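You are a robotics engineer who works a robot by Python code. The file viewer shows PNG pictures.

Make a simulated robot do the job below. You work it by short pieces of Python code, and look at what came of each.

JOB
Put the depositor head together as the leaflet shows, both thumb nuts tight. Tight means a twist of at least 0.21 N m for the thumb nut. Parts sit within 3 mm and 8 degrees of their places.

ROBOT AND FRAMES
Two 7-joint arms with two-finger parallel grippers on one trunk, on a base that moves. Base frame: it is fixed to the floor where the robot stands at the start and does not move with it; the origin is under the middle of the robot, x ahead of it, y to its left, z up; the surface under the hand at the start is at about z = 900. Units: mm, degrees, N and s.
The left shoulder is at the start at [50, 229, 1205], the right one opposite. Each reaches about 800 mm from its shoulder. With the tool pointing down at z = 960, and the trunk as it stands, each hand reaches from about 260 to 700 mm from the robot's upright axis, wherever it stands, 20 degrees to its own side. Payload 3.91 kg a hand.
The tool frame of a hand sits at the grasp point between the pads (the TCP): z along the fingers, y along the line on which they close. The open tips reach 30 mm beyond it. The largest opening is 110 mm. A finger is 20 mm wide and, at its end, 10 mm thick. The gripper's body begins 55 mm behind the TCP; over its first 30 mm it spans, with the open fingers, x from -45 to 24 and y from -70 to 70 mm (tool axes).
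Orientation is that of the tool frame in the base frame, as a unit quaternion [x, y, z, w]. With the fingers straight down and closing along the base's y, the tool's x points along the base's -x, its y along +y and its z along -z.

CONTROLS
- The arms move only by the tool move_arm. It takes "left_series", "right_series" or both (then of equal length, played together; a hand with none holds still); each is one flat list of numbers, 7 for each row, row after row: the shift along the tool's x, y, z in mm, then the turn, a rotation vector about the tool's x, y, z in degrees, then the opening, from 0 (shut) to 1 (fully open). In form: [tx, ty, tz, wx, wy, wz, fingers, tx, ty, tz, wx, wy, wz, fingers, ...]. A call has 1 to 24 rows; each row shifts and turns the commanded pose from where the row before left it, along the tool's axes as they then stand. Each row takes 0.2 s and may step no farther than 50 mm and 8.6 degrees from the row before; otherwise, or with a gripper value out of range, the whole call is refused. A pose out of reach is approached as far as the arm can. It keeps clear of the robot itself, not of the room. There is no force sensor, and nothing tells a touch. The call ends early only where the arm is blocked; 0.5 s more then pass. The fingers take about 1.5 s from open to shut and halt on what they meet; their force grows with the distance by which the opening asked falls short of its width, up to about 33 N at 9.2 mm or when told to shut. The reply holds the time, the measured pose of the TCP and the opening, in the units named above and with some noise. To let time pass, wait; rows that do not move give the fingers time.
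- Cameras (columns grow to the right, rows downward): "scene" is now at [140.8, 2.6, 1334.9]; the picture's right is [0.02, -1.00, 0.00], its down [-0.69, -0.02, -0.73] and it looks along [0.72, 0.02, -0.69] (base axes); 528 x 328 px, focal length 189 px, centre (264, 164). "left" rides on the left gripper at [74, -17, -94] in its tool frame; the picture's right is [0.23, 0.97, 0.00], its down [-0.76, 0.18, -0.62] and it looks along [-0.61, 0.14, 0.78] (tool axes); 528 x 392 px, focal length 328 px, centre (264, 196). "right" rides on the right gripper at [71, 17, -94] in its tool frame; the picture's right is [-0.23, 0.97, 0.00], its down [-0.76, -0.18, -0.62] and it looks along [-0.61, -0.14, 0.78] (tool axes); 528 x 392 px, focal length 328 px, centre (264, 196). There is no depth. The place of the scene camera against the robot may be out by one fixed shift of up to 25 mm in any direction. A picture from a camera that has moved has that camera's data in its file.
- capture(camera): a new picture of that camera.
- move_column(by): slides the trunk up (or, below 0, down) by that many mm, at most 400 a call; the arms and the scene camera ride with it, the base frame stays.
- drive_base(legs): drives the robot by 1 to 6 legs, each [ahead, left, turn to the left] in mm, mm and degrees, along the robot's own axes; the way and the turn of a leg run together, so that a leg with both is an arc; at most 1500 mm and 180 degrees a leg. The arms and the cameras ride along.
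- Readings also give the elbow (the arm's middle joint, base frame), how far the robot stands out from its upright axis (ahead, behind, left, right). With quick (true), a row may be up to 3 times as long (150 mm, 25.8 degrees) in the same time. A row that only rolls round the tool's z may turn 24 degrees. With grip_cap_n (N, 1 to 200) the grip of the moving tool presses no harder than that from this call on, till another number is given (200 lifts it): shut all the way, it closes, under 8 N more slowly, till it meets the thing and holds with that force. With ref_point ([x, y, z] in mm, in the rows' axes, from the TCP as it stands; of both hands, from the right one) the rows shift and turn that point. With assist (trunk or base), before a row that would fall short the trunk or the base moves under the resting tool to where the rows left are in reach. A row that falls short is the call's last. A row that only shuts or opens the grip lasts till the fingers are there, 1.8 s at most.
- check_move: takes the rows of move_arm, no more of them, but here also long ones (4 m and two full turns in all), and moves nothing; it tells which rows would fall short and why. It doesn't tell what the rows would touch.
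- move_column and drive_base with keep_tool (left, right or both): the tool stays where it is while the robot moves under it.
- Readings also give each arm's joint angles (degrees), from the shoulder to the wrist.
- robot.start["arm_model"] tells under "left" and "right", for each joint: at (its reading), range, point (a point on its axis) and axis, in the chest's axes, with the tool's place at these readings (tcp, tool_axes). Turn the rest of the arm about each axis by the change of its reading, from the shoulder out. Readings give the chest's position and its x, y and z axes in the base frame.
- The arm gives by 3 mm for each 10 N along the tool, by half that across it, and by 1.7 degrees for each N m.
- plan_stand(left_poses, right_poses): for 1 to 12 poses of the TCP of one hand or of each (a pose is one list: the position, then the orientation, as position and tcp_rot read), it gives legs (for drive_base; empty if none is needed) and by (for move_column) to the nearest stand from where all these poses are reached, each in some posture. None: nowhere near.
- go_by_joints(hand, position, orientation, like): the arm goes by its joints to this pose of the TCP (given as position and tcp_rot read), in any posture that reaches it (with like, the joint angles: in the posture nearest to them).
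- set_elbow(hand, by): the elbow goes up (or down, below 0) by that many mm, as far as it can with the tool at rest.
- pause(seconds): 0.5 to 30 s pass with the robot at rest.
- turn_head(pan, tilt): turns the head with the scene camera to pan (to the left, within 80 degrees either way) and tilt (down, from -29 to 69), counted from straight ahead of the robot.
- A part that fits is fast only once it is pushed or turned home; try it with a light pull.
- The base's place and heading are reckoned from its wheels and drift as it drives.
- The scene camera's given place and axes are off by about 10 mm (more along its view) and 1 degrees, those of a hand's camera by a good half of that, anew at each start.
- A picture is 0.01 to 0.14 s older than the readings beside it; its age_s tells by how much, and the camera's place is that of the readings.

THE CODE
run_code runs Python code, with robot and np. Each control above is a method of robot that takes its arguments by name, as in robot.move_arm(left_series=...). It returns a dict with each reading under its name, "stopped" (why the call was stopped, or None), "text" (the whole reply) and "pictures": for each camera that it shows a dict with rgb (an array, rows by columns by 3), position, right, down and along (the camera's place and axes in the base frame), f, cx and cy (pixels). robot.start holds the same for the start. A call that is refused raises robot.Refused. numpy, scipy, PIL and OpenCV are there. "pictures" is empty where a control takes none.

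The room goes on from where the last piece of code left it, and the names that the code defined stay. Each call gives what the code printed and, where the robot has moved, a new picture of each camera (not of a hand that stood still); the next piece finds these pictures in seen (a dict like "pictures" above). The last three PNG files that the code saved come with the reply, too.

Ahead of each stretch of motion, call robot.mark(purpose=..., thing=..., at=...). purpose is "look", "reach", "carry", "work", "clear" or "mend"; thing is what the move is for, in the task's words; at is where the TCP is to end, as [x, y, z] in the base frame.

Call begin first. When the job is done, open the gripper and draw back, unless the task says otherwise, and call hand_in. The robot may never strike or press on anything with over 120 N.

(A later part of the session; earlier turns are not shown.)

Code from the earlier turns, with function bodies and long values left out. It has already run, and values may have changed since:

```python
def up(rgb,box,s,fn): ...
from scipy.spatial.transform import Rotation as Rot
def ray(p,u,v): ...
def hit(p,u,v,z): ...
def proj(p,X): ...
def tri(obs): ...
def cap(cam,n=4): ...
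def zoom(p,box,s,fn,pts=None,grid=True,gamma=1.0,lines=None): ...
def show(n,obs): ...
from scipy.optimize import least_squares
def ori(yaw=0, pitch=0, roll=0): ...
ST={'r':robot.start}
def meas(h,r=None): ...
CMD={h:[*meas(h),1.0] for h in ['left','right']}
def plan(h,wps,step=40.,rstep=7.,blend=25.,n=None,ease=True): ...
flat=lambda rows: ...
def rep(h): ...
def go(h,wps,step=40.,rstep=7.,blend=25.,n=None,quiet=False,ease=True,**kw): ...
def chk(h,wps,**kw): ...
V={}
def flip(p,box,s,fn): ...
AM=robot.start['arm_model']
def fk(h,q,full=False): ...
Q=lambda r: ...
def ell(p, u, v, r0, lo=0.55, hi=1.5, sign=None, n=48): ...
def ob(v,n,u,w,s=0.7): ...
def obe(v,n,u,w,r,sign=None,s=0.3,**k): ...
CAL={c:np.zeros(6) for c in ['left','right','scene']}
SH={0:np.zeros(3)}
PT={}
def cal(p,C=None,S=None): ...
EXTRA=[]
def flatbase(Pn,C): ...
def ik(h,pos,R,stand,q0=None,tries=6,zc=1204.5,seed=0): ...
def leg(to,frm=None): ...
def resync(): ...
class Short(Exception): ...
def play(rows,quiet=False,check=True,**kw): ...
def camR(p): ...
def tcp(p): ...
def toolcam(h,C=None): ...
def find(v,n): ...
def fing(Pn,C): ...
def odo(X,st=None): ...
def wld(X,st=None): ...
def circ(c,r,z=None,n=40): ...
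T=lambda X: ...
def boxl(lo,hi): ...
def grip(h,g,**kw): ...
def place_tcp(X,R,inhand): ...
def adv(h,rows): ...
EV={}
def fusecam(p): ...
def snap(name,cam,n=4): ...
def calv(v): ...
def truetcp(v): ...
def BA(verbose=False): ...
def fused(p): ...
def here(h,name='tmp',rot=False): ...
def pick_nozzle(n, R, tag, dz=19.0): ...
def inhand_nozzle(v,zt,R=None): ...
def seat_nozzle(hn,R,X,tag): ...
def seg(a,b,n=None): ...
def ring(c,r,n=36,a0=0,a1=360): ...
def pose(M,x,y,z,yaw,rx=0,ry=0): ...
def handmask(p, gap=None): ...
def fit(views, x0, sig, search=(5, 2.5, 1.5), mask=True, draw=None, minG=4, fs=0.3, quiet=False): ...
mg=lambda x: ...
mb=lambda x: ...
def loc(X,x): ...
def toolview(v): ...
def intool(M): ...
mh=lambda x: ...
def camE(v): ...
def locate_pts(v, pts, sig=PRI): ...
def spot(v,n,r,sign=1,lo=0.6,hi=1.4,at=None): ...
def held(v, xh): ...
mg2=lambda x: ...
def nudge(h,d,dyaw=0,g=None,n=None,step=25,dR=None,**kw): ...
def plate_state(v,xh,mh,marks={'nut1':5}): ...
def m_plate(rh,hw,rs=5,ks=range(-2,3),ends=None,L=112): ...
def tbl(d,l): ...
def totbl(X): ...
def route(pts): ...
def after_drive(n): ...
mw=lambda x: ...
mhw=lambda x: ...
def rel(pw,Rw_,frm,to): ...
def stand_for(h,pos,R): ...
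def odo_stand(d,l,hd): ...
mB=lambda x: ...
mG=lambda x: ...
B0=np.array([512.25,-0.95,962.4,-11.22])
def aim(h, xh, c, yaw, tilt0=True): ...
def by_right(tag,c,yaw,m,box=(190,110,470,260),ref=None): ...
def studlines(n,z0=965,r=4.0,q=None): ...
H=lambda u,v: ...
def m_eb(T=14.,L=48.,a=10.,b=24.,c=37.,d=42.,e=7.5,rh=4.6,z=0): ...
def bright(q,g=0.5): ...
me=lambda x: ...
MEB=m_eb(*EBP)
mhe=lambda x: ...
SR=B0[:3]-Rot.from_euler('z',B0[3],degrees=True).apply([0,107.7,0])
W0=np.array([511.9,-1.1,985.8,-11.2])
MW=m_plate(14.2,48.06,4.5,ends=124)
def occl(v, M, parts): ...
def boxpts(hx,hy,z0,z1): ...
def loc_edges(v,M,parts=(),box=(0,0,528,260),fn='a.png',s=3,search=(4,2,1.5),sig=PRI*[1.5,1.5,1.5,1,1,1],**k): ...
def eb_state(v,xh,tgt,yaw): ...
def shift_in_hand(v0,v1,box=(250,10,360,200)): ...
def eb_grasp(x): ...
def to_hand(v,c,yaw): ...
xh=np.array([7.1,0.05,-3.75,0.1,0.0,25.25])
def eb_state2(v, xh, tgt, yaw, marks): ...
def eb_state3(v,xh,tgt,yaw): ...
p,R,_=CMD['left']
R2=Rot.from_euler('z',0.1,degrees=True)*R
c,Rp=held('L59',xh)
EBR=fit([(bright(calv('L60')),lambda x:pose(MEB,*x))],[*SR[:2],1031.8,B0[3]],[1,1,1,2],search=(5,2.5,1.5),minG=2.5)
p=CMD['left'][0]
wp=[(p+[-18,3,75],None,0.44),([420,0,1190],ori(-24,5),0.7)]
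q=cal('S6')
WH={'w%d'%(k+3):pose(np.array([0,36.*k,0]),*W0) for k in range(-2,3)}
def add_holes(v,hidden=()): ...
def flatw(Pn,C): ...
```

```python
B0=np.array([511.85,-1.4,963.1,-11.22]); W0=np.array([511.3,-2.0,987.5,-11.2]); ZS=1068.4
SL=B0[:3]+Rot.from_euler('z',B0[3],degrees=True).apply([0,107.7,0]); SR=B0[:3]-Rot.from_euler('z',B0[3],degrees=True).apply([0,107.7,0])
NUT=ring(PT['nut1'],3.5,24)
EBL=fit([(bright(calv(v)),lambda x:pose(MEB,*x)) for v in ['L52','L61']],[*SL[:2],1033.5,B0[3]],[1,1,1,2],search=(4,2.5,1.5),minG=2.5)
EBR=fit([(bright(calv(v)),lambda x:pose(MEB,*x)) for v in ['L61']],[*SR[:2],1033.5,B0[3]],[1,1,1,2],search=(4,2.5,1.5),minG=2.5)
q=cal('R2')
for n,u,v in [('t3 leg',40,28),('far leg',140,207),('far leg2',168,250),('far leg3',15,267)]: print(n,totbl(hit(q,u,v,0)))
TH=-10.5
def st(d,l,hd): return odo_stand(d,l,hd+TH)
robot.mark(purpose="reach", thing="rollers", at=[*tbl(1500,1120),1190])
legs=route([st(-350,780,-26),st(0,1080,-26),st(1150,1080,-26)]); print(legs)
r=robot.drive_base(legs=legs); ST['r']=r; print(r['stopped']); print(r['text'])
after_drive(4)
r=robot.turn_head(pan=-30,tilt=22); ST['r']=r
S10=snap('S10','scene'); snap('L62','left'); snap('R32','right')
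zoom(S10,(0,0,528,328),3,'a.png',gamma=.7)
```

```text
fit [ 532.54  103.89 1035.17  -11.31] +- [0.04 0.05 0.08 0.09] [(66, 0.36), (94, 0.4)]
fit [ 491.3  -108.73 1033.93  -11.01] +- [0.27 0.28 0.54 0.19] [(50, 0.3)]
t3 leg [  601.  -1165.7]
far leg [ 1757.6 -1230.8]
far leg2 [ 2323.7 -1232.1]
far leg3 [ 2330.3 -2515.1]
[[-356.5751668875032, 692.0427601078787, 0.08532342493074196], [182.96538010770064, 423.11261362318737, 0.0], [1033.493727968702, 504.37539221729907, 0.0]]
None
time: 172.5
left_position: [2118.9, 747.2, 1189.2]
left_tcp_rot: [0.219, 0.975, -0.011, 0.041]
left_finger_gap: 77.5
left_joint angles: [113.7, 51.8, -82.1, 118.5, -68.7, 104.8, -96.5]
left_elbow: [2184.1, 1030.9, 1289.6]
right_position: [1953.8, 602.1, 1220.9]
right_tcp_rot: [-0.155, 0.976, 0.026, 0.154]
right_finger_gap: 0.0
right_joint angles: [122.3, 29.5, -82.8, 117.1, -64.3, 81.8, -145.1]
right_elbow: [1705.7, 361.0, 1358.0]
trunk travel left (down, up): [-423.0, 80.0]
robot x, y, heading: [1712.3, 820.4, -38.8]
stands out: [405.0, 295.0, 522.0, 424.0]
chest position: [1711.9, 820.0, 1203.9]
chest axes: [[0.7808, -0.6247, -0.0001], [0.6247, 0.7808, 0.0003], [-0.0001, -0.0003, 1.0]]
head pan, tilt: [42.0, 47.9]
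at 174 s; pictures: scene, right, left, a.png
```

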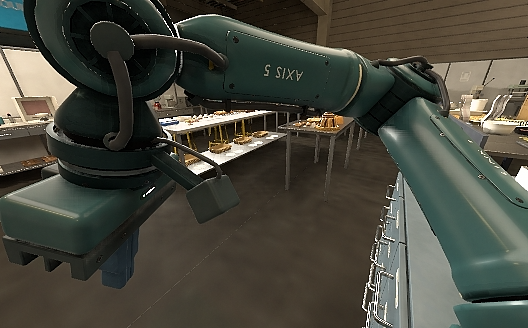

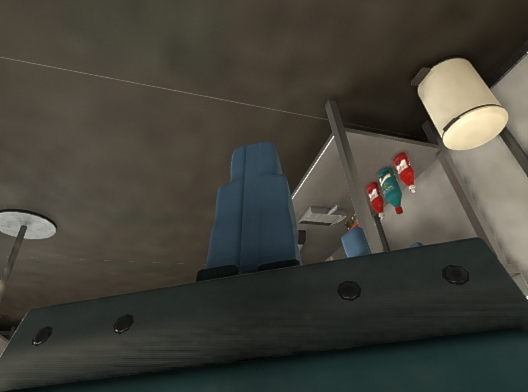

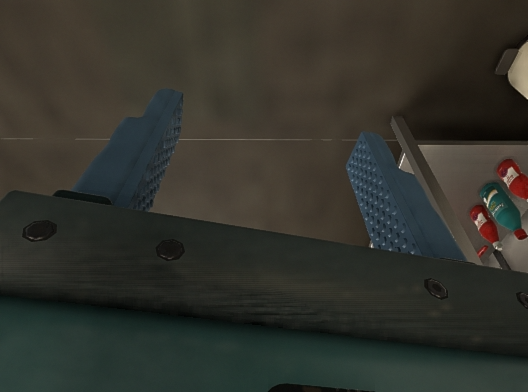

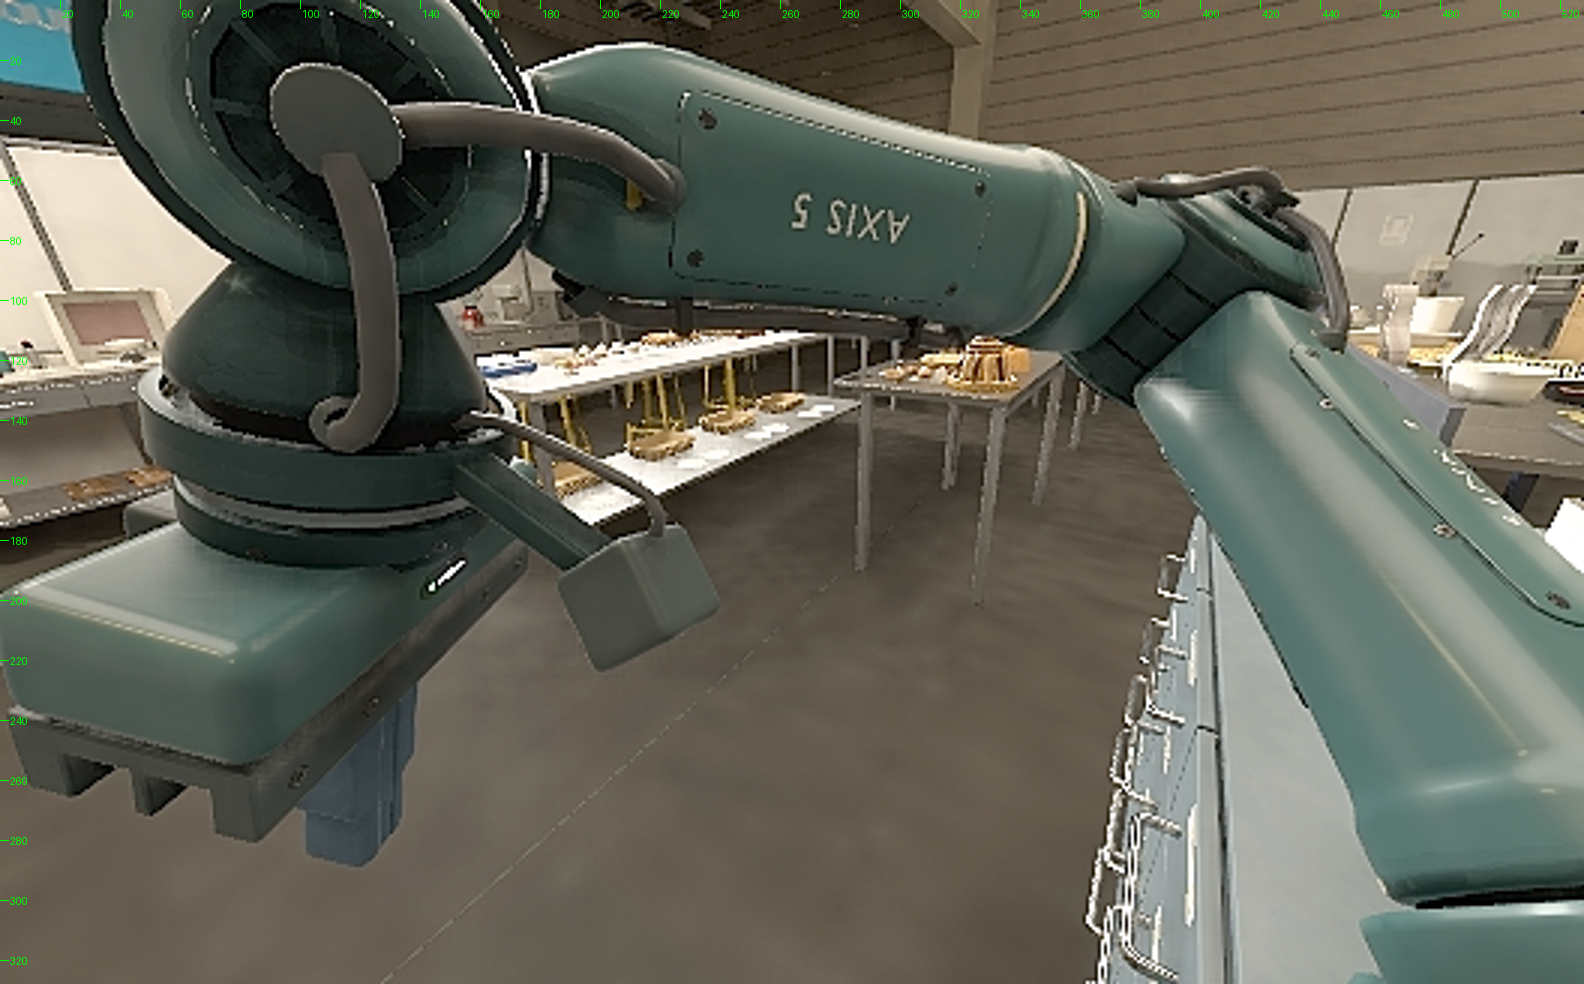

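```python
q=cal('S10')
print([totbl(hit(q,u,v,z)) for u,v,z in [(401,175,900),(408,320,900),(363,305,750),(387,195,800),(326,202,0),(287,190,0)]], 'robot',totbl(wld([*ST['r']['robot x, y, heading'][:2],0])))
print('left cam floor',[totbl(hit(cal('L62'),u,v,0)) for u,v in [(396,117),(500,60)]],[totbl(hit(cal('R32'),u,v,0)) for u,v in [(331,101),(56,225)]])
```

```text
[array([1149.3, -269.2]), array([1149.,  588.]), array([1224.8,  492.2]), array([1194.8, -180.7]), array([ 1742.3, -1186.6]), array([ 2305.9, -1201.6])] robot [1176.8 1084.5]
left cam floor [array([2264.3, 1636.7]), array([2018.4, 1966. ])] [array([2270.8, 1642.3]), array([3788.4,  160.4])]
at 174 s; pictures: none, as the robot has not moved
```

```python
robot.mark(purpose="reach", thing="rollers", at=[*tbl(850,-760),1190])
legs=route([st(1620,640,-116),st(1620,-400,-116),st(1260,-790,-190)]); print(legs)
r=robot.drive_base(legs=legs); ST['r']=r; print(r['stopped']); print(r['text'])
after_drive(5)
r=robot.turn_head(pan=-12,tilt=40); ST['r']=r
S11=snap('S11','scene'); snap('L63','left'); snap('R33','right')
q=cal('R2'); RP={n:hit(q,u,v,z) for n,u,v,z in [('r1a',175.5,100,917),('r1b',343.5,74,917),('r2a',161,168,917),('r2b',298.5,151,917),('yel2',188.8,123,907),('nut2',231,130,915.7),('tabFR',149,187,900.5),('hopR',357.2,103,903)]}
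for n,X in RP.items(): print(n,X,totbl(X))
zoom(cal('S11'),(100,0,450,250),4,'a.png',pts=list(RP.values()))
zoom(cal('R33'),(0,0,528,300),3,'b.png',pts=list(RP.values()))
```

```text
[[622.1038348682401, 310.4002798365928, -88.81467657506927], [934.6378061630002, 456.13078948347055, 0.0], [534.1329045915766, 197.62785820262403, -74.0]]
None
time: 186.5
left_position: [983.1, -1071.6, 1187.8]
left_tcp_rot: [0.995, -0.096, -0.041, -0.005]
left_finger_gap: 77.5
left_joint angles: [113.7, 51.7, -82.1, 118.5, -68.6, 104.8, -96.5]
left_elbow: [990.8, -1363.7, 1291.1]
right_position: [1106.2, -891.4, 1218.3]
right_tcp_rot: [0.949, 0.276, -0.148, 0.046]
right_finger_gap: 0.0
right_joint angles: [122.3, 29.5, -82.8, 117.0, -64.3, 81.8, -145.1]
right_elbow: [1289.9, -593.5, 1355.4]
trunk travel left (down, up): [-423.0, 80.0]
robot x, y, heading: [1397.4, -1039.4, 155.8]
stands out: [407.0, 295.0, 522.0, 423.0]
chest position: [1395.6, -1042.2, 1203.2]
chest axes: [[-0.9115, 0.4114, -0.0014], [-0.4114, -0.9115, -0.0001], [-0.0013, 0.0005, 1.0]]
head pan, tilt: [-29.9, 22.0]
cut short: leg 1, 3
r1a [ 687.  -528.3  917. ] [ 421.3 -452.1]
r1b [ 729.9 -255.1  917. ] [ 413.8 -175.7]
r2a [ 818.5 -631.3  917. ] [ 569.4 -529.5]
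r2b [ 867.8 -358.3  917. ] [ 568.2 -252.1]
yel2 [ 743.  -533.2  907. ] [ 477.3 -446.8]
nut2 [ 776.4 -464.8  915.7] [ 497.7 -373.5]
tabFR [ 875.5 -696.5  900.5] [ 637.3 -583.2]
hopR [ 803.7 -235.5  903. ] [ 482.8 -143. ]
at 188 s; pictures: scene, right, left, a.png, b.png
```

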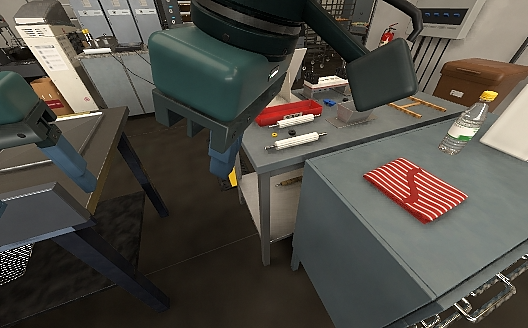

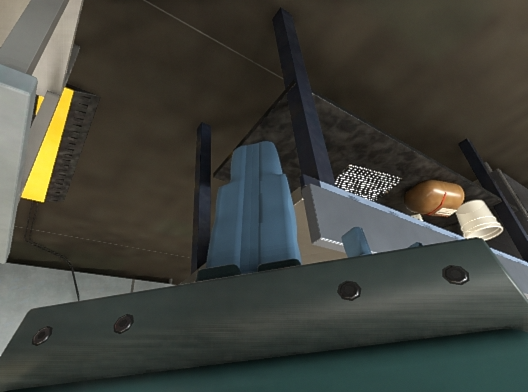

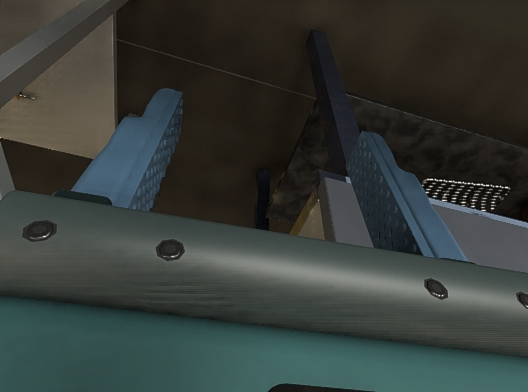

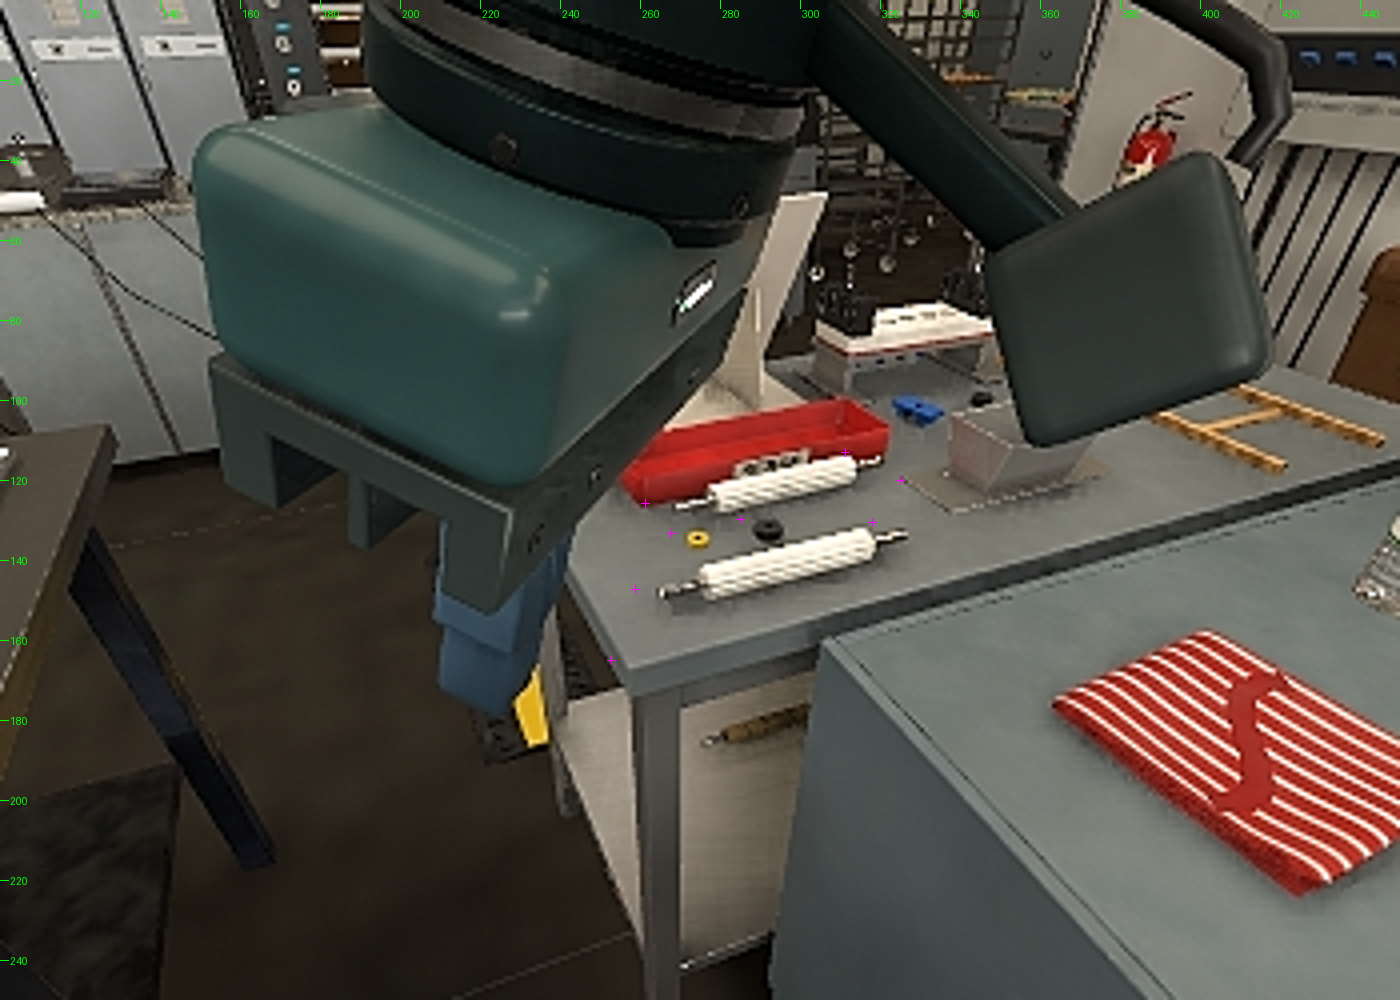

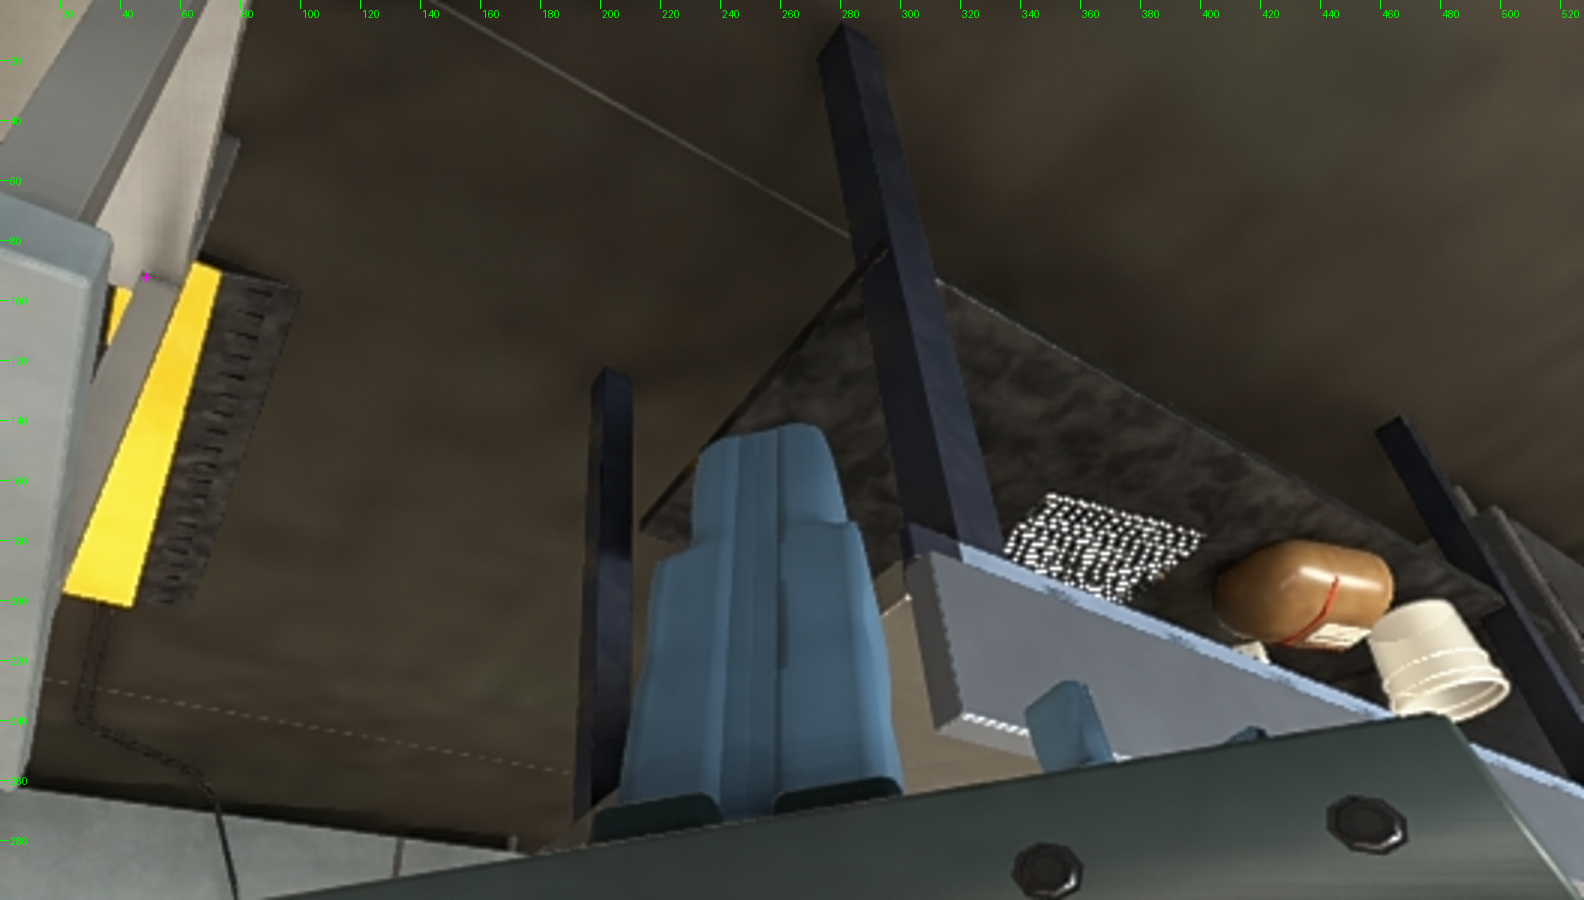

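```python
print(RP); print(SH); print(CAL); print(list(V.keys())[-12:])
zoom(cal('S11'),(0,0,528,328),2.5,'a.png',pts=list(RP.values()))
zoom(cal('R33'),(0,0,528,392),2,'b.png',pts=list(RP.values()))
zoom(cal('L63'),(0,0,528,392),2,'c.png',pts=list(RP.values()))
print(ST['r']['text'])
```

```text
{'r1a': array([ 687. , -528.3,  917. ]), 'r1b': array([ 729.9, -255.1,  917. ]), 'r2a': array([ 818.5, -631.3,  917. ]), 'r2b': array([ 867.8, -358.3,  917. ]), 'yel2': array([ 743. , -533.2,  907. ]), 'nut2': array([ 776.4, -464.8,  915.7]), 'tabFR': array([ 875.5, -696.5,  900.5]), 'hopR': array([ 803.7, -235.5,  903. ])}
{0: array([0., 0., 0.]), 1: array([-0.3,  2.1,  0.5]), 2: array([11.7, -4.4,  1.8]), 3: array([13.4,  1.6,  1.1]), 4: array([13.4,  1.6,  1.1]), 5: array([13.4,  1.6,  1.1])}
{'left': array([-3.5,  8.3, -0.2, -0.7,  0.1,  0.1]), 'right': array([  0.2,  -2.9, -15.6,   0.1,   0.6,   0.4]), 'scene': array([-0.9,  0. ,  9.8, -0. , -0.3,  0.8]), 'shift': array([-15.4,   4.6,  -3.5])}
['L57', 'L58', 'L59', 'L60', 'L61', 'R31', 'S10', 'L62', 'R32', 'S11', 'L63', 'R33']
time: 187.7
left_position: [987.0, -1073.7, 1188.6]
left_tcp_rot: [0.995, -0.095, -0.042, -0.006]
left_finger_gap: 77.5
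left_joint angles: [113.7, 51.8, -82.1, 118.6, -68.7, 104.8, -96.5]
left_elbow: [992.3, -1364.2, 1289.9]
right_position: [1108.8, -892.2, 1219.8]
right_tcp_rot: [0.949, 0.276, -0.149, 0.045]
right_finger_gap: 0.0
right_joint angles: [122.3, 29.5, -82.8, 117.1, -64.3, 81.8, -145.1]
right_elbow: [1289.9, -593.5, 1355.4]
trunk travel left (down, up): [-423.0, 80.0]
robot x, y, heading: [1396.6, -1043.2, 155.9]
stands out: [405.0, 295.0, 522.0, 424.0]
chest position: [1396.5, -1043.4, 1203.8]
chest axes: [[-0.9119, 0.4104, 0.0], [-0.4104, -0.9119, 0.0], [0.0, 0.0, 1.0]]
head pan, tilt: [-12.0, 40.0]
at 188 s; pictures: a.png, b.png, c.png
```

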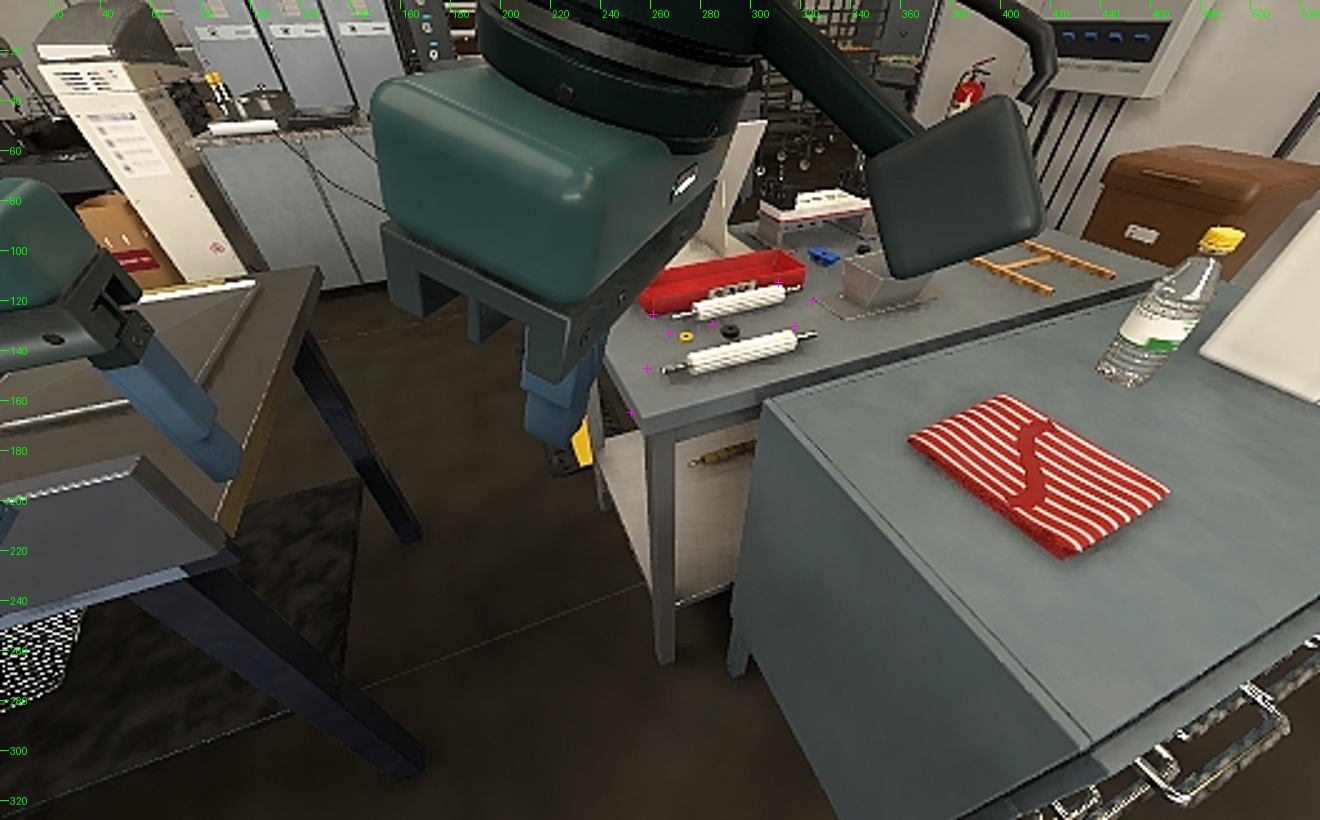

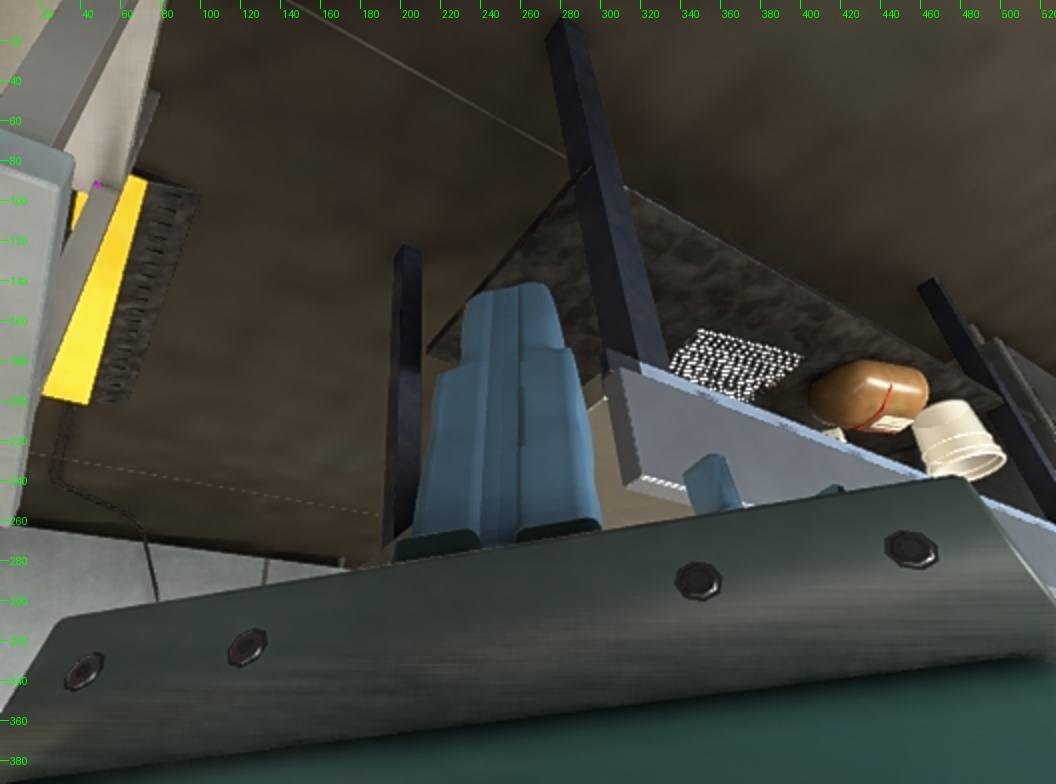

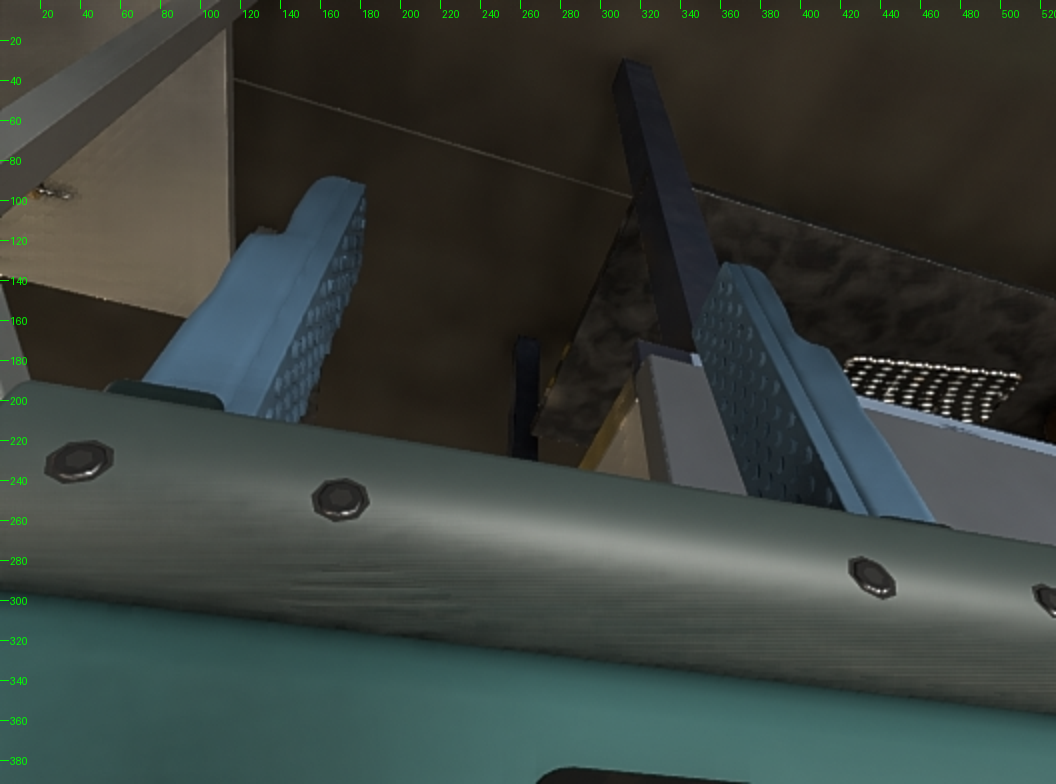

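```python
zoom(cal('S11'),(240,70,400,180),8,'a.png',pts=list(RP.values())+[PT[k] for k in ['nut1','cap2','sLtop','sRtop']])
print({k:np.round(v,1).tolist() for k,v in PT.items()})
```

```text
{'cap1': [524.3, 415.2, 918.4], 'cap2': [638.4, -93.5, 919.8], 'eb1': [464.7, 234.9, 946.0], 'fLl': [461.2, 149.2, 907.2], 'fLr': [453.3, 110.7, 907.1], 'fRl': [415.0, -82.4, 907.1], 'fRr': [407.6, -121.3, 907.1], 'gask': [815.5, 261.9, 917.7], 'h1': [497.8, -72.0, 963.1], 'h2': [504.8, -36.7, 963.1], 'h3': [511.8, -1.4, 963.1], 'h4': [518.8, 33.9, 963.1], 'h5': [525.9, 69.2, 963.1], 'hopC2': [794.3, 1.3, 900.7], 'hopR': [806.3, -233.8, 900.7], 'leafBL': [356.9, -151.5, 902.1], 'leafBR': [283.0, -567.1, 902.5], 'leafTL': [508.4, -180.3, 1161.3], 'leafTR': [425.3, -587.5, 1165.0], 'n1': [584.2, 209.5, 957.1], 'n2': [590.0, 264.4, 957.3], 'n3': [595.9, 319.2, 957.1], 'n5': [607.5, 429.2, 956.2], 'nut1': [658.5, 14.3, 915.7], 'sLtop': [532.8, 104.1, 1068.4], 'sRtop': [490.8, -106.8, 1068.5], 'white': [958.7, 237.5, 933.6], 'yel1': [763.5, 494.7, 906.3], 'gR': [798.6, 157.2, 916.4], 'n4': [601.5, 373.7, 957.0], 'rkA': [554.6, 172.3, 943.1], 'rkB': [586.7, 470.9, 943.8], 'rkC': [731.8, 153.5, 913.7], 'sp1L': [671.1, 409.6, 958.0], 'sp1R': [650.3, 214.2, 958.4], 'sp2L': [726.2, 404.1, 957.7], 'sp2R': [704.9, 208.6, 958.5], 'capA': [605.2, -79.5, 919.4], 'fLf': [609.4, 80.5, 906.9], 'hdL': [760.7, 451.9, 918.1], 't2': [504.1, -37.6, 979.1], 't4': [519.3, 33.3, 977.4], 'w1': [497.3, -72.5, 987.5], 'w2': [504.3, -37.3, 987.5], 'w3': [511.3, -2.0, 987.5], 'w4': [518.3, 33.3, 987.5], 'w5': [525.3, 68.6, 987.5]}
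at 188 s; pictures: a.png
```

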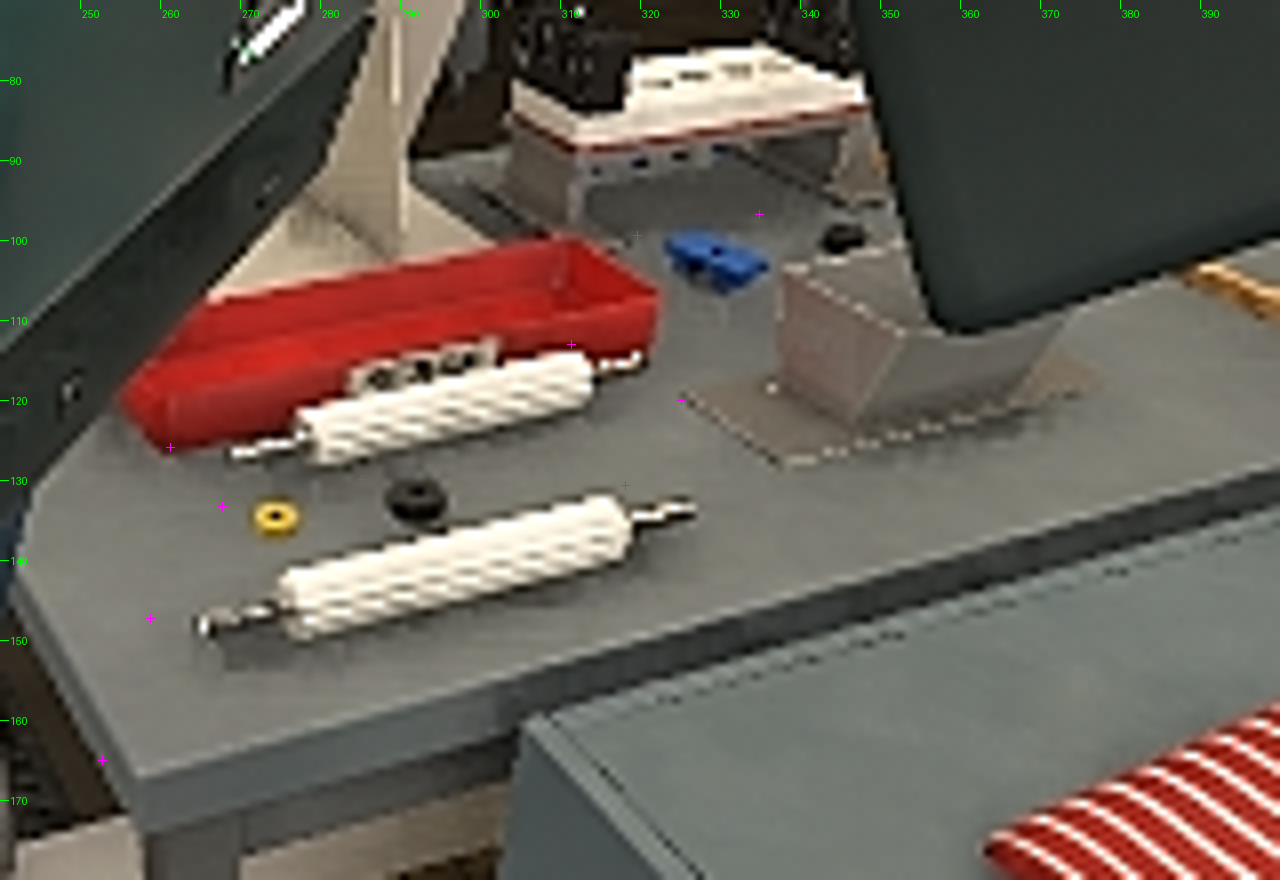

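```python
obs={'yel2':(274.4,134.3),'nut2':(292,131.3),'r2a':(264.7,148.2),'r2b':(326.7,133.5),'r1a':(269,126.7),'r1b':(320.3,115),'tabFR':(257.3,167.2),'nut1':(345.5,99),'cap2':(329.5,101.3),'hopR':(336.3,118.5)}
PP={**RP,**{k:PT[k] for k in ['nut1','cap2','hopR']}}
def f(x):
    S={**SH,5:x[:3]}; C={**CAL,'scene':CAL['scene']+np.r_[0,0,0,x[3:]]}
    q=cal(V['S11'],C,S); return np.r_[np.concatenate([(proj(q,PP[k])-obs[k])/(0.5 if k in('nut1','cap2','hopR') else 1) for k in obs]),x[3:]/0.3]
s=least_squares(f,np.r_[SH[5],0,0,0]); print(s.x,np.round(s.fun,1)); print(np.sqrt(np.diag(np.linalg.inv(s.jac.T@s.jac))))
SH[5]=s.x[:3].copy(); EV['S11']=np.r_[0,0,0,s.x[3:]]
x,y,hd=ST['r']['robot x, y, heading']; print('stand',totbl(wld([x,y,0])),hd+SH[5][2]-TH)
q=calv('S11')
for k in obs: print(k,totbl(hit(q,*obs[k],PP[k][2])),totbl(PP[k]))
for nm,u,v,z in [('tleg',266,265,0),('cableg',295,270,0),('t3leg',167,312,0),('t3leg2',166,217,0),('cabcorner',306,159.5,900),('cabcorner',306,159.5,880),('cabback',436,299,900),('cabback',436,299,880)]:
    print(nm,z,totbl(hit(q,u,v,z)))
```

```text
[-37.6 -29.5   4.2  -0.1  -0.2   0.3] [ 0.7 -0.3  0.8 -0.4  0.6 -0.2 -0.  -1.1 -0.2 -0.5  0.2 -0.8  1.2 -1.4  0.3 -2.4  0.4 -2.2 -2.6  7.3 -0.4 -0.7  0.9]
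[6.1 5.9 0.4 0.2 0.3 0.3]
stand [1240.6 -786. ] 170.56368204241483
yel2 [ 478.5 -450.7] [ 477.3 -446.8]
nut2 [ 499.6 -378.2] [ 497.7 -373.5]
r2a [ 569.6 -532. ] [ 569.4 -529.5]
r2b [ 575.2 -257. ] [ 568.2 -252.1]
r1a [ 425.4 -453.1] [ 421.3 -452.1]
r1b [ 421.1 -181.8] [ 413.8 -175.7]
tabFR [ 642.7 -589.6] [ 637.3 -583.2]
nut1 [308.6  63.5] [294.6  76.2]
cap2 [306.4 -43.8] [294.4 -33.5]
hopR [ 457.3 -111.8] [ 485.1 -140.9]
tleg 0 [ 616.2 -559.9]
cableg 0 [ 717.  -396.2]
t3leg 0 [  636.8 -1180.2]
t3leg2 0 [  -49.5 -1184.6]
cabcorner 900 [ 672.  -412.9]
cabcorner 880 [ 651.6 -397.5]
cabback 900 [1129.5 -410.6]
cabback 880 [1130.3 -395.2]
at 188 s; pictures: none, as the robot has not moved
```

```python
obs.pop('hopR')
s=least_squares(f,np.r_[SH[5],0,0,0]); print(s.x,np.round(s.fun,1)); print(np.sqrt(np.diag(np.linalg.inv(s.jac.T@s.jac))))
SH[5]=s.x[:3].copy(); EV['S11']=np.r_[0,0,0,s.x[3:]]
x,y,hd=ST['r']['robot x, y, heading']; print('stand',totbl(wld([x,y,0])),hd+SH[5][2]-TH)
q=calv('S11')
for k in obs: print(k,totbl(hit(q,*obs[k],PP[k][2])),totbl(PP[k]))
for nm,u,v,z in [('tleg',266,265,0),('cableg',295,270,0),('t3leg',167,312,0),('t3leg2',166,217,0),('cabcorner',306,159.5,900),('cabback',436,299,900),('t3top',127,106,800),('t3top2',97,222,800)]:
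    print(nm,z,totbl(hit(q,u,v,z)))
for nm,u,v in [('hopflange',325,119.3),('hopflange',337.5,128),('hopflange',377.5,117.5)]: print(nm,totbl(hit(q,u,v,901)))
for nm,u,v in [('tray',255,120),('tray',322.3,106.3),('tray',310,99.7)]: print(nm,totbl(hit(q,u,v,940)))
```

```text
[-41.6 -29.7   4.4  -0.    0.   -0. ] [ 0.2  0.3  0.3  0.4 -0.1  0.5 -0.5  0.  -0.6  0.1 -0.1  0.1  0.3 -0.7  0.  -0.1  0.1 -0.1 -0.1  0.1 -0.1]
[6.2 5.9 0.4 0.2 0.3 0.3]
stand [1239.7 -782.9] 170.7716548053418
yel2 [ 474.4 -446.5] [ 477.3 -446.8]
nut2 [ 494.5 -373.3] [ 497.7 -373.5]
r2a [ 566.7 -528.1] [ 569.4 -529.5]
r2b [ 568.9 -250.2] [ 568.2 -252.1]
r1a [ 421.1 -449.2] [ 421.3 -452.1]
r1b [ 412.8 -174.5] [ 413.8 -175.7]
tabFR [ 640.6 -585.6] [ 637.3 -583.2]
nut1 [295.4  75.4] [294.6  76.2]
cap2 [295.  -34.4] [294.4 -33.5]
tleg 0 [ 615.1 -550. ]
cableg 0 [ 715.  -385.5]
t3leg 0 [  639.4 -1169.3]
t3leg2 0 [  -44.7 -1176. ]
cabcorner 900 [ 668.1 -407.5]
cabback 900 [1127.5 -403.3]
t3top 800 [ -441.4 -1173.3]
t3top2 800 [  585.  -1123.3]
hopflange [ 434.3 -158.9]
hopflange [ 527.2 -158. ]
hopflange [519.3  86.6]
tray [ 379.2 -499.3]
tray [ 373.6 -140.7]
tray [ 275.6 -150.1]
at 188 s; pictures: none, as the robot has not moved
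```

```python
print(AM['left']['range'],AM['right']['range'])
def W3(d,l,z): return np.array([*tbl(d,l),z])
def SW(d,l,hd): return (*tbl(d,l),hd+TH)
def TR(yaw,pitch=0,roll=0): return ori(yaw+TH,pitch,roll)
qR=ST['r']['right_joint angles']; qL=ST['r']['left_joint angles']
def tst(h,stand,name,p,R,q0=None,zc=1204.5):
    e,q,el=ik(h,p,R,SW(*stand),q0 if q0 is not None else (qR if h=='right' else qL),tries=3,zc=zc)
    print(f'{h:5s} {name:10s} e={e:6.1f}',np.round(q).astype(int).tolist(),'elbow',np.round(totbl(el)).tolist(),round(el[2])); return q
for stand in [(925,-712,205),(925,-712,190),(925,-712,175)]:
    print(stand)
    for yw in (240,150):
        tst('right',stand,f'yel2 {yw}',W3(476,-447,932),TR(yw))
        tst('right',stand,f'relay {yw}',W3(390,-100,932),TR(yw))
    tst('right',stand,f'relay p15',W3(380,-90,932),TR(140,15))
    tst('right',stand,'r1 270',W3(417,-313,937),TR(270))
    tst('right',stand,'r1 90',W3(417,-313,937),TR(90))
    tst('left',stand,'r2 90',W3(568,-390,939),TR(90))
    tst('left',stand,'r2 90 p15',W3(568,-390,939),TR(90,15))
```

```text
[[-66.0, 170.0], [-23.0, 147.0], [-147.0, 147.0], [2.0, 144.0], [-164.0, 164.0], [-115.0, 115.0], [-172.0, 172.0]] [[-66.0, 170.0], [-23.0, 147.0], [-147.0, 147.0], [2.0, 144.0], [-164.0, 164.0], [-115.0, 115.0], [-172.0, 172.0]]
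(925, -712, 205)
right yel2 240   e=  21.6 [-25, 133, -24, 127, -90, 26, -172] elbow [590.0, -361.0] 1384
right relay 240  e=   0.0 [-66, 117, -43, 41, -156, -63, -116] elbow [551.0, -323.0] 1244
right yel2 150   e=   0.0 [52, 98, -72, 123, -97, 70, -98] elbow [666.0, -238.0] 1225
right relay 150  e=   7.4 [139, 97, -147, 46, -89, 79, -172] elbow [657.0, -243.0] 1173
right relay p15  e=   0.0 [88, 100, -109, 58, -85, 59, -156] elbow [685.0, -231.0] 1199
right r1 270     e=   0.0 [-43, 145, -44, 98, -160, -31, -136] elbow [541.0, -430.0] 1375
right r1 90      e=   0.0 [58, 102, -79, 98, -86, 69, -69] elbow [687.0, -231.0] 1232
left  r2 90      e= 180.3 [55, -23, -90, 83, -126, 65, 168] elbow [710.0, -911.0] 1047
left  r2 90 p15  e= 155.6 [63, -23, -97, 85, -126, 52, -172] elbow [695.0, -918.0] 1076
(925, -712, 190)
right yel2 240   e=  30.0 [122, 60, -147, 118, -96, 59, -172] elbow [645.0, -261.0] 1276
right relay 240  e= 166.9 [106, 78, -147, 82, -134, 37, -172] elbow [710.0, -211.0] 1209
right yel2 150   e=   0.0 [74, 72, -87, 112, -99, 81, -99] elbow [677.0, -230.0] 1174
right relay 150  e=   7.2 [72, 68, -79, 36, -90, 80, -172] elbow [660.0, -242.0] 1167
right relay p15  e=   0.0 [73, 76, -87, 51, -92, 64, -153] elbow [695.0, -220.0] 1178
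right r1 270     e= 149.9 [112, 66, -147, 114, -132, 59, -172] elbow [659.0, -242.0] 1240
right r1 90      e=   0.0 [79, 77, -91, 89, -92, 79, -67] elbow [696.0, -218.0] 1187
left  r2 90      e= 127.3 [74, -23, -94, 76, -112, 66, -172] elbow [629.0, -855.0] 1126
left  r2 90 p15  e=  94.8 [73, -23, -95, 75, -113, 57, -172] elbow [630.0, -855.0] 1121
(925, -712, 175)
right yel2 240   e=  41.6 [115, 35, -141, 108, -90, 50, -172] elbow [666.0, -293.0] 1302
right relay 240  e= 160.3 [105, 56, -147, 79, -127, 31, -172] elbow [738.0, -213.0] 1234
right yel2 150   e=   0.0 [85, 47, -98, 99, -95, 79, -103] elbow [692.0, -246.0] 1181
right relay 150  e=  24.6 [81, 43, -89, 24, -90, 77, -172] elbow [675.0, -264.0] 1166
right relay p15  e=   0.0 [79, 44, -87, 26, -94, 67, -162] elbow [682.0, -258.0] 1161
right r1 270     e= 141.1 [111, 45, -147, 106, -130, 43, -172] elbow [696.0, -250.0] 1271
right r1 90      e=   0.0 [84, 50, -94, 74, -91, 80, -71] elbow [703.0, -237.0] 1179
left  r2 90      e=  64.9 [80, -23, -94, 64, -103, 74, -172] elbow [596.0, -773.0] 1153
left  r2 90 p15  e=  32.9 [81, -23, -98, 64, -101, 63, -172] elbow [595.0, -773.0] 1158
at 188 s; pictures: none, as the robot has not moved
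```

```python
for stand in [(925,-712,200),(925,-712,185),(925,-712,175),(925,-712,165),(925,-712,150)]:
    print(stand)
    tst('right',stand,f'yel2',W3(476,-447,932),TR(110))
    tst('right',stand,f'relay',W3(390,-100,932),TR(110))
    tst('right',stand,f'relay p20',W3(380,-90,932),TR(130,20))
    tst('right',stand,'r1 90',W3(417,-313,937),TR(90))
    tst('left',stand,'r2 270',W3(568,-390,939),TR(270))
    tst('left',stand,'r2 270 p-15',W3(568,-390,939),TR(270,-15))
print('front')
for stand in [(-300,30,0),(-300,30,-15),(-300,30,15)]:
    print(stand)
    tst('right',stand,'far roller',W3(172,34,1036),TR(-90))
    tst('left',stand,'far roller',W3(172,34,1036),TR(90))
    tst('right',stand,'near roller',W3(122,34,1033),TR(-90,0,45)); tst('right',stand,'near roller',W3(122,34,1033),TR(-90,0,-45))
    tst('left',stand,'near roller',W3(122,34,1033),TR(90,0,45)); tst('left',stand,'near roller',W3(122,34,1033),TR(90,0,-45))
print(TR(90,0,45).apply([0,0,1]),TR(-90,0,45).apply([0,0,1]))
```

```text
(925, -712, 200)
right yel2       e=   0.0 [36, 89, -52, 120, -99, 77, -58] elbow [672.0, -231.0] 1194
right relay      e=   0.0 [64, 83, -80, 39, -79, 78, -136] elbow [647.0, -245.0] 1183
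right relay p20  e=   0.0 [52, 94, -76, 63, -91, 54, -136] elbow [693.0, -222.0] 1210
right r1 90      e=   0.0 [49, 94, -65, 96, -89, 73, -68] elbow [691.0, -223.0] 1213
left  r2 270     e= 162.4 [62, -23, -90, 79, -120, 66, -9] elbow [679.0, -897.0] 1073
left  r2 270 p-15 e= 130.0 [60, -23, -90, 78, -119, 58, -10] elbow [683.0, -895.0] 1065
(925, -712, 185)
right yel2       e=   0.0 [79, 64, -92, 108, -98, 80, -60] elbow [681.0, -233.0] 1174
right relay      e=   0.2 [80, 48, -101, 8, -72, 81, -146] elbow [620.0, -290.0] 1163
right relay p20  e=   0.0 [77, 69, -90, 53, -100, 62, -137] elbow [705.0, -218.0] 1175
right r1 90      e=   0.0 [78, 68, -88, 85, -94, 81, -68] elbow [699.0, -221.0] 1178
left  r2 270     e= 103.0 [73, -23, -90, 69, -109, 71, -3] elbow [619.0, -829.0] 1121
left  r2 270 p-15 e=  69.1 [71, -23, -90, 68, -109, 63, -4] elbow [622.0, -828.0] 1113
(925, -712, 175)
right yel2       e=   0.0 [84, 47, -97, 99, -96, 79, -63] elbow [692.0, -246.0] 1180
right relay      e=  18.9 [84, 34, -136, 8, -41, 76, -144] elbow [649.0, -295.0] 1163
right relay p20  e=   0.0 [79, 49, -90, 38, -100, 63, -142] elbow [700.0, -242.0] 1164
right r1 90      e=   0.0 [84, 50, -94, 74, -91, 80, -71] elbow [703.0, -237.0] 1179
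left  r2 270     e=  61.1 [76, -23, -90, 61, -104, 77, -1] elbow [599.0, -773.0] 1139
left  r2 270 p-15 e=  26.2 [75, -23, -90, 60, -105, 68, -2] elbow [600.0, -773.0] 1133
(925, -712, 165)
right yel2       e=   0.0 [86, 31, -100, 87, -93, 78, -68] elbow [709.0, -267.0] 1184
right relay      e=  42.3 [85, 22, -135, 8, -44, 72, -142] elbow [683.0, -303.0] 1164
right relay p20  e=   8.6 [83, 21, -128, 8, -58, 58, -158] elbow [680.0, -309.0] 1156
right r1 90      e=   0.0 [85, 32, -96, 59, -89, 80, -77] elbow [710.0, -267.0] 1178
left  r2 270     e=  18.7 [79, -23, -90, 51, -101, 83, 0] elbow [591.0, -715.0] 1149
left  r2 270 p-15 e=   0.0 [80, -17, -94, 60, -99, 70, 3] elbow [571.0, -738.0] 1153
(925, -712, 150)
right yel2       e=   0.0 [86, 8, -99, 68, -90, 79, -80] elbow [740.0, -315.0] 1178
right relay      e=  83.8 [84, 6, -111, 8, -70, 65, -139] elbow [737.0, -323.0] 1163
right relay p20  e=  52.5 [82, 5, -108, 8, -82, 52, -154] elbow [735.0, -329.0] 1154
right r1 90      e=   0.0 [82, -6, -90, 14, -93, 83, -100] elbow [707.0, -382.0] 1165
left  r2 270     e=   0.0 [85, -7, -99, 64, -90, 81, 11] elbow [532.0, -685.0] 1177
left  r2 270 p-15 e=   0.0 [83, 3, -96, 79, -100, 68, 18] elbow [502.0, -730.0] 1164
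front
(-300, 30, 0)
right far roller e=   0.0 [102, 11, -102, 83, -77, 82, -20] elbow [52.0, -239.0] 1264
left  far roller e=   0.0 [102, 12, -102, 84, -77, 82, -20] elbow [51.0, 307.0] 1264
right near roller e=   0.0 [107, 10, -112, 121, -127, 84, 29] elbow [47.0, -234.0] 1289
right near roller e=   0.0 [95, 1, -109, 55, -39, 106, -37] elbow [60.0, -185.0] 1226
left  near roller e=   0.0 [94, 3, -107, 57, -42, 107, -36] elbow [60.0, 255.0] 1222
left  near roller e=   0.0 [107, 12, -111, 122, -128, 84, 28] elbow [47.0, 304.0] 1285
(-300, 30, -15)
right far roller e=   0.0 [99, -10, -98, 64, -78, 85, -32] elbow [-3.0, -209.0] 1248
left  far roller e=   0.0 [103, 34, -103, 101, -81, 83, -10] elbow [101.0, 324.0] 1260
right near roller e=   0.0 [104, -3, -107, 110, -129, 78, 18] elbow [-11.0, -248.0] 1272
right near roller e=  14.1 [91, -23, -107, 30, -46, 115, -47] elbow [-7.0, -142.0] 1206
left  near roller e=   0.0 [94, 29, -103, 80, -44, 100, -26] elbow [113.0, 293.0] 1220
left  near roller e=   0.0 [110, 26, -117, 134, -127, 91, 37] elbow [102.0, 282.0] 1293
(-300, 30, 15)
right far roller e=   0.0 [103, 33, -103, 100, -80, 83, -10] elbow [103.0, -257.0] 1261
left  far roller e=   0.0 [99, -9, -99, 65, -78, 85, -32] elbow [-4.0, 277.0] 1249
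right near roller e=   0.0 [107, 25, -114, 133, -128, 93, 36] elbow [106.0, -218.0] 1280
right near roller e=   0.0 [97, 27, -108, 78, -41, 98, -27] elbow [114.0, -223.0] 1232
left  near roller e=  11.2 [93, -23, -111, 30, -42, 115, -49] elbow [-7.0, 202.0] 1210
left  near roller e=   0.0 [101, -1, -105, 111, -130, 80, 16] elbow [-11.0, 320.0] 1260
[-0.7  0.1 -0.7] [ 0.7 -0.1 -0.7]
at 188 s; pictures: none, as the robot has not moved
```

```python
robot.mark(purpose='reach',thing='yellow spacer',at=[float(v) for v in odo(W3(476,-447,932))])
L=route([st(925,-714,190)]); print(L)
r=robot.drive_base(legs=L); ST['r']=r; print(r['stopped'],r['robot x, y, heading'],r['stands out']); after_drive(6)
r=robot.turn_head(pan=-48,tilt=42); ST['r']=r
snap('S12','scene'); snap('R34','right')
zoom(cal('S12'),(0,0,528,328),2.5,'a.png',pts=list(RP.values())+[PT[k] for k in ['nut1','cap2','sLtop','sRtop']])
```

```text
[[315.68082471659704, -71.31984771413617, 19.228345194658203]]
None [1101.6, -889.5, 175.3] [406.0, 295.0, 522.0, 423.0]
at 192 s; pictures: scene, right, left, a.png
```

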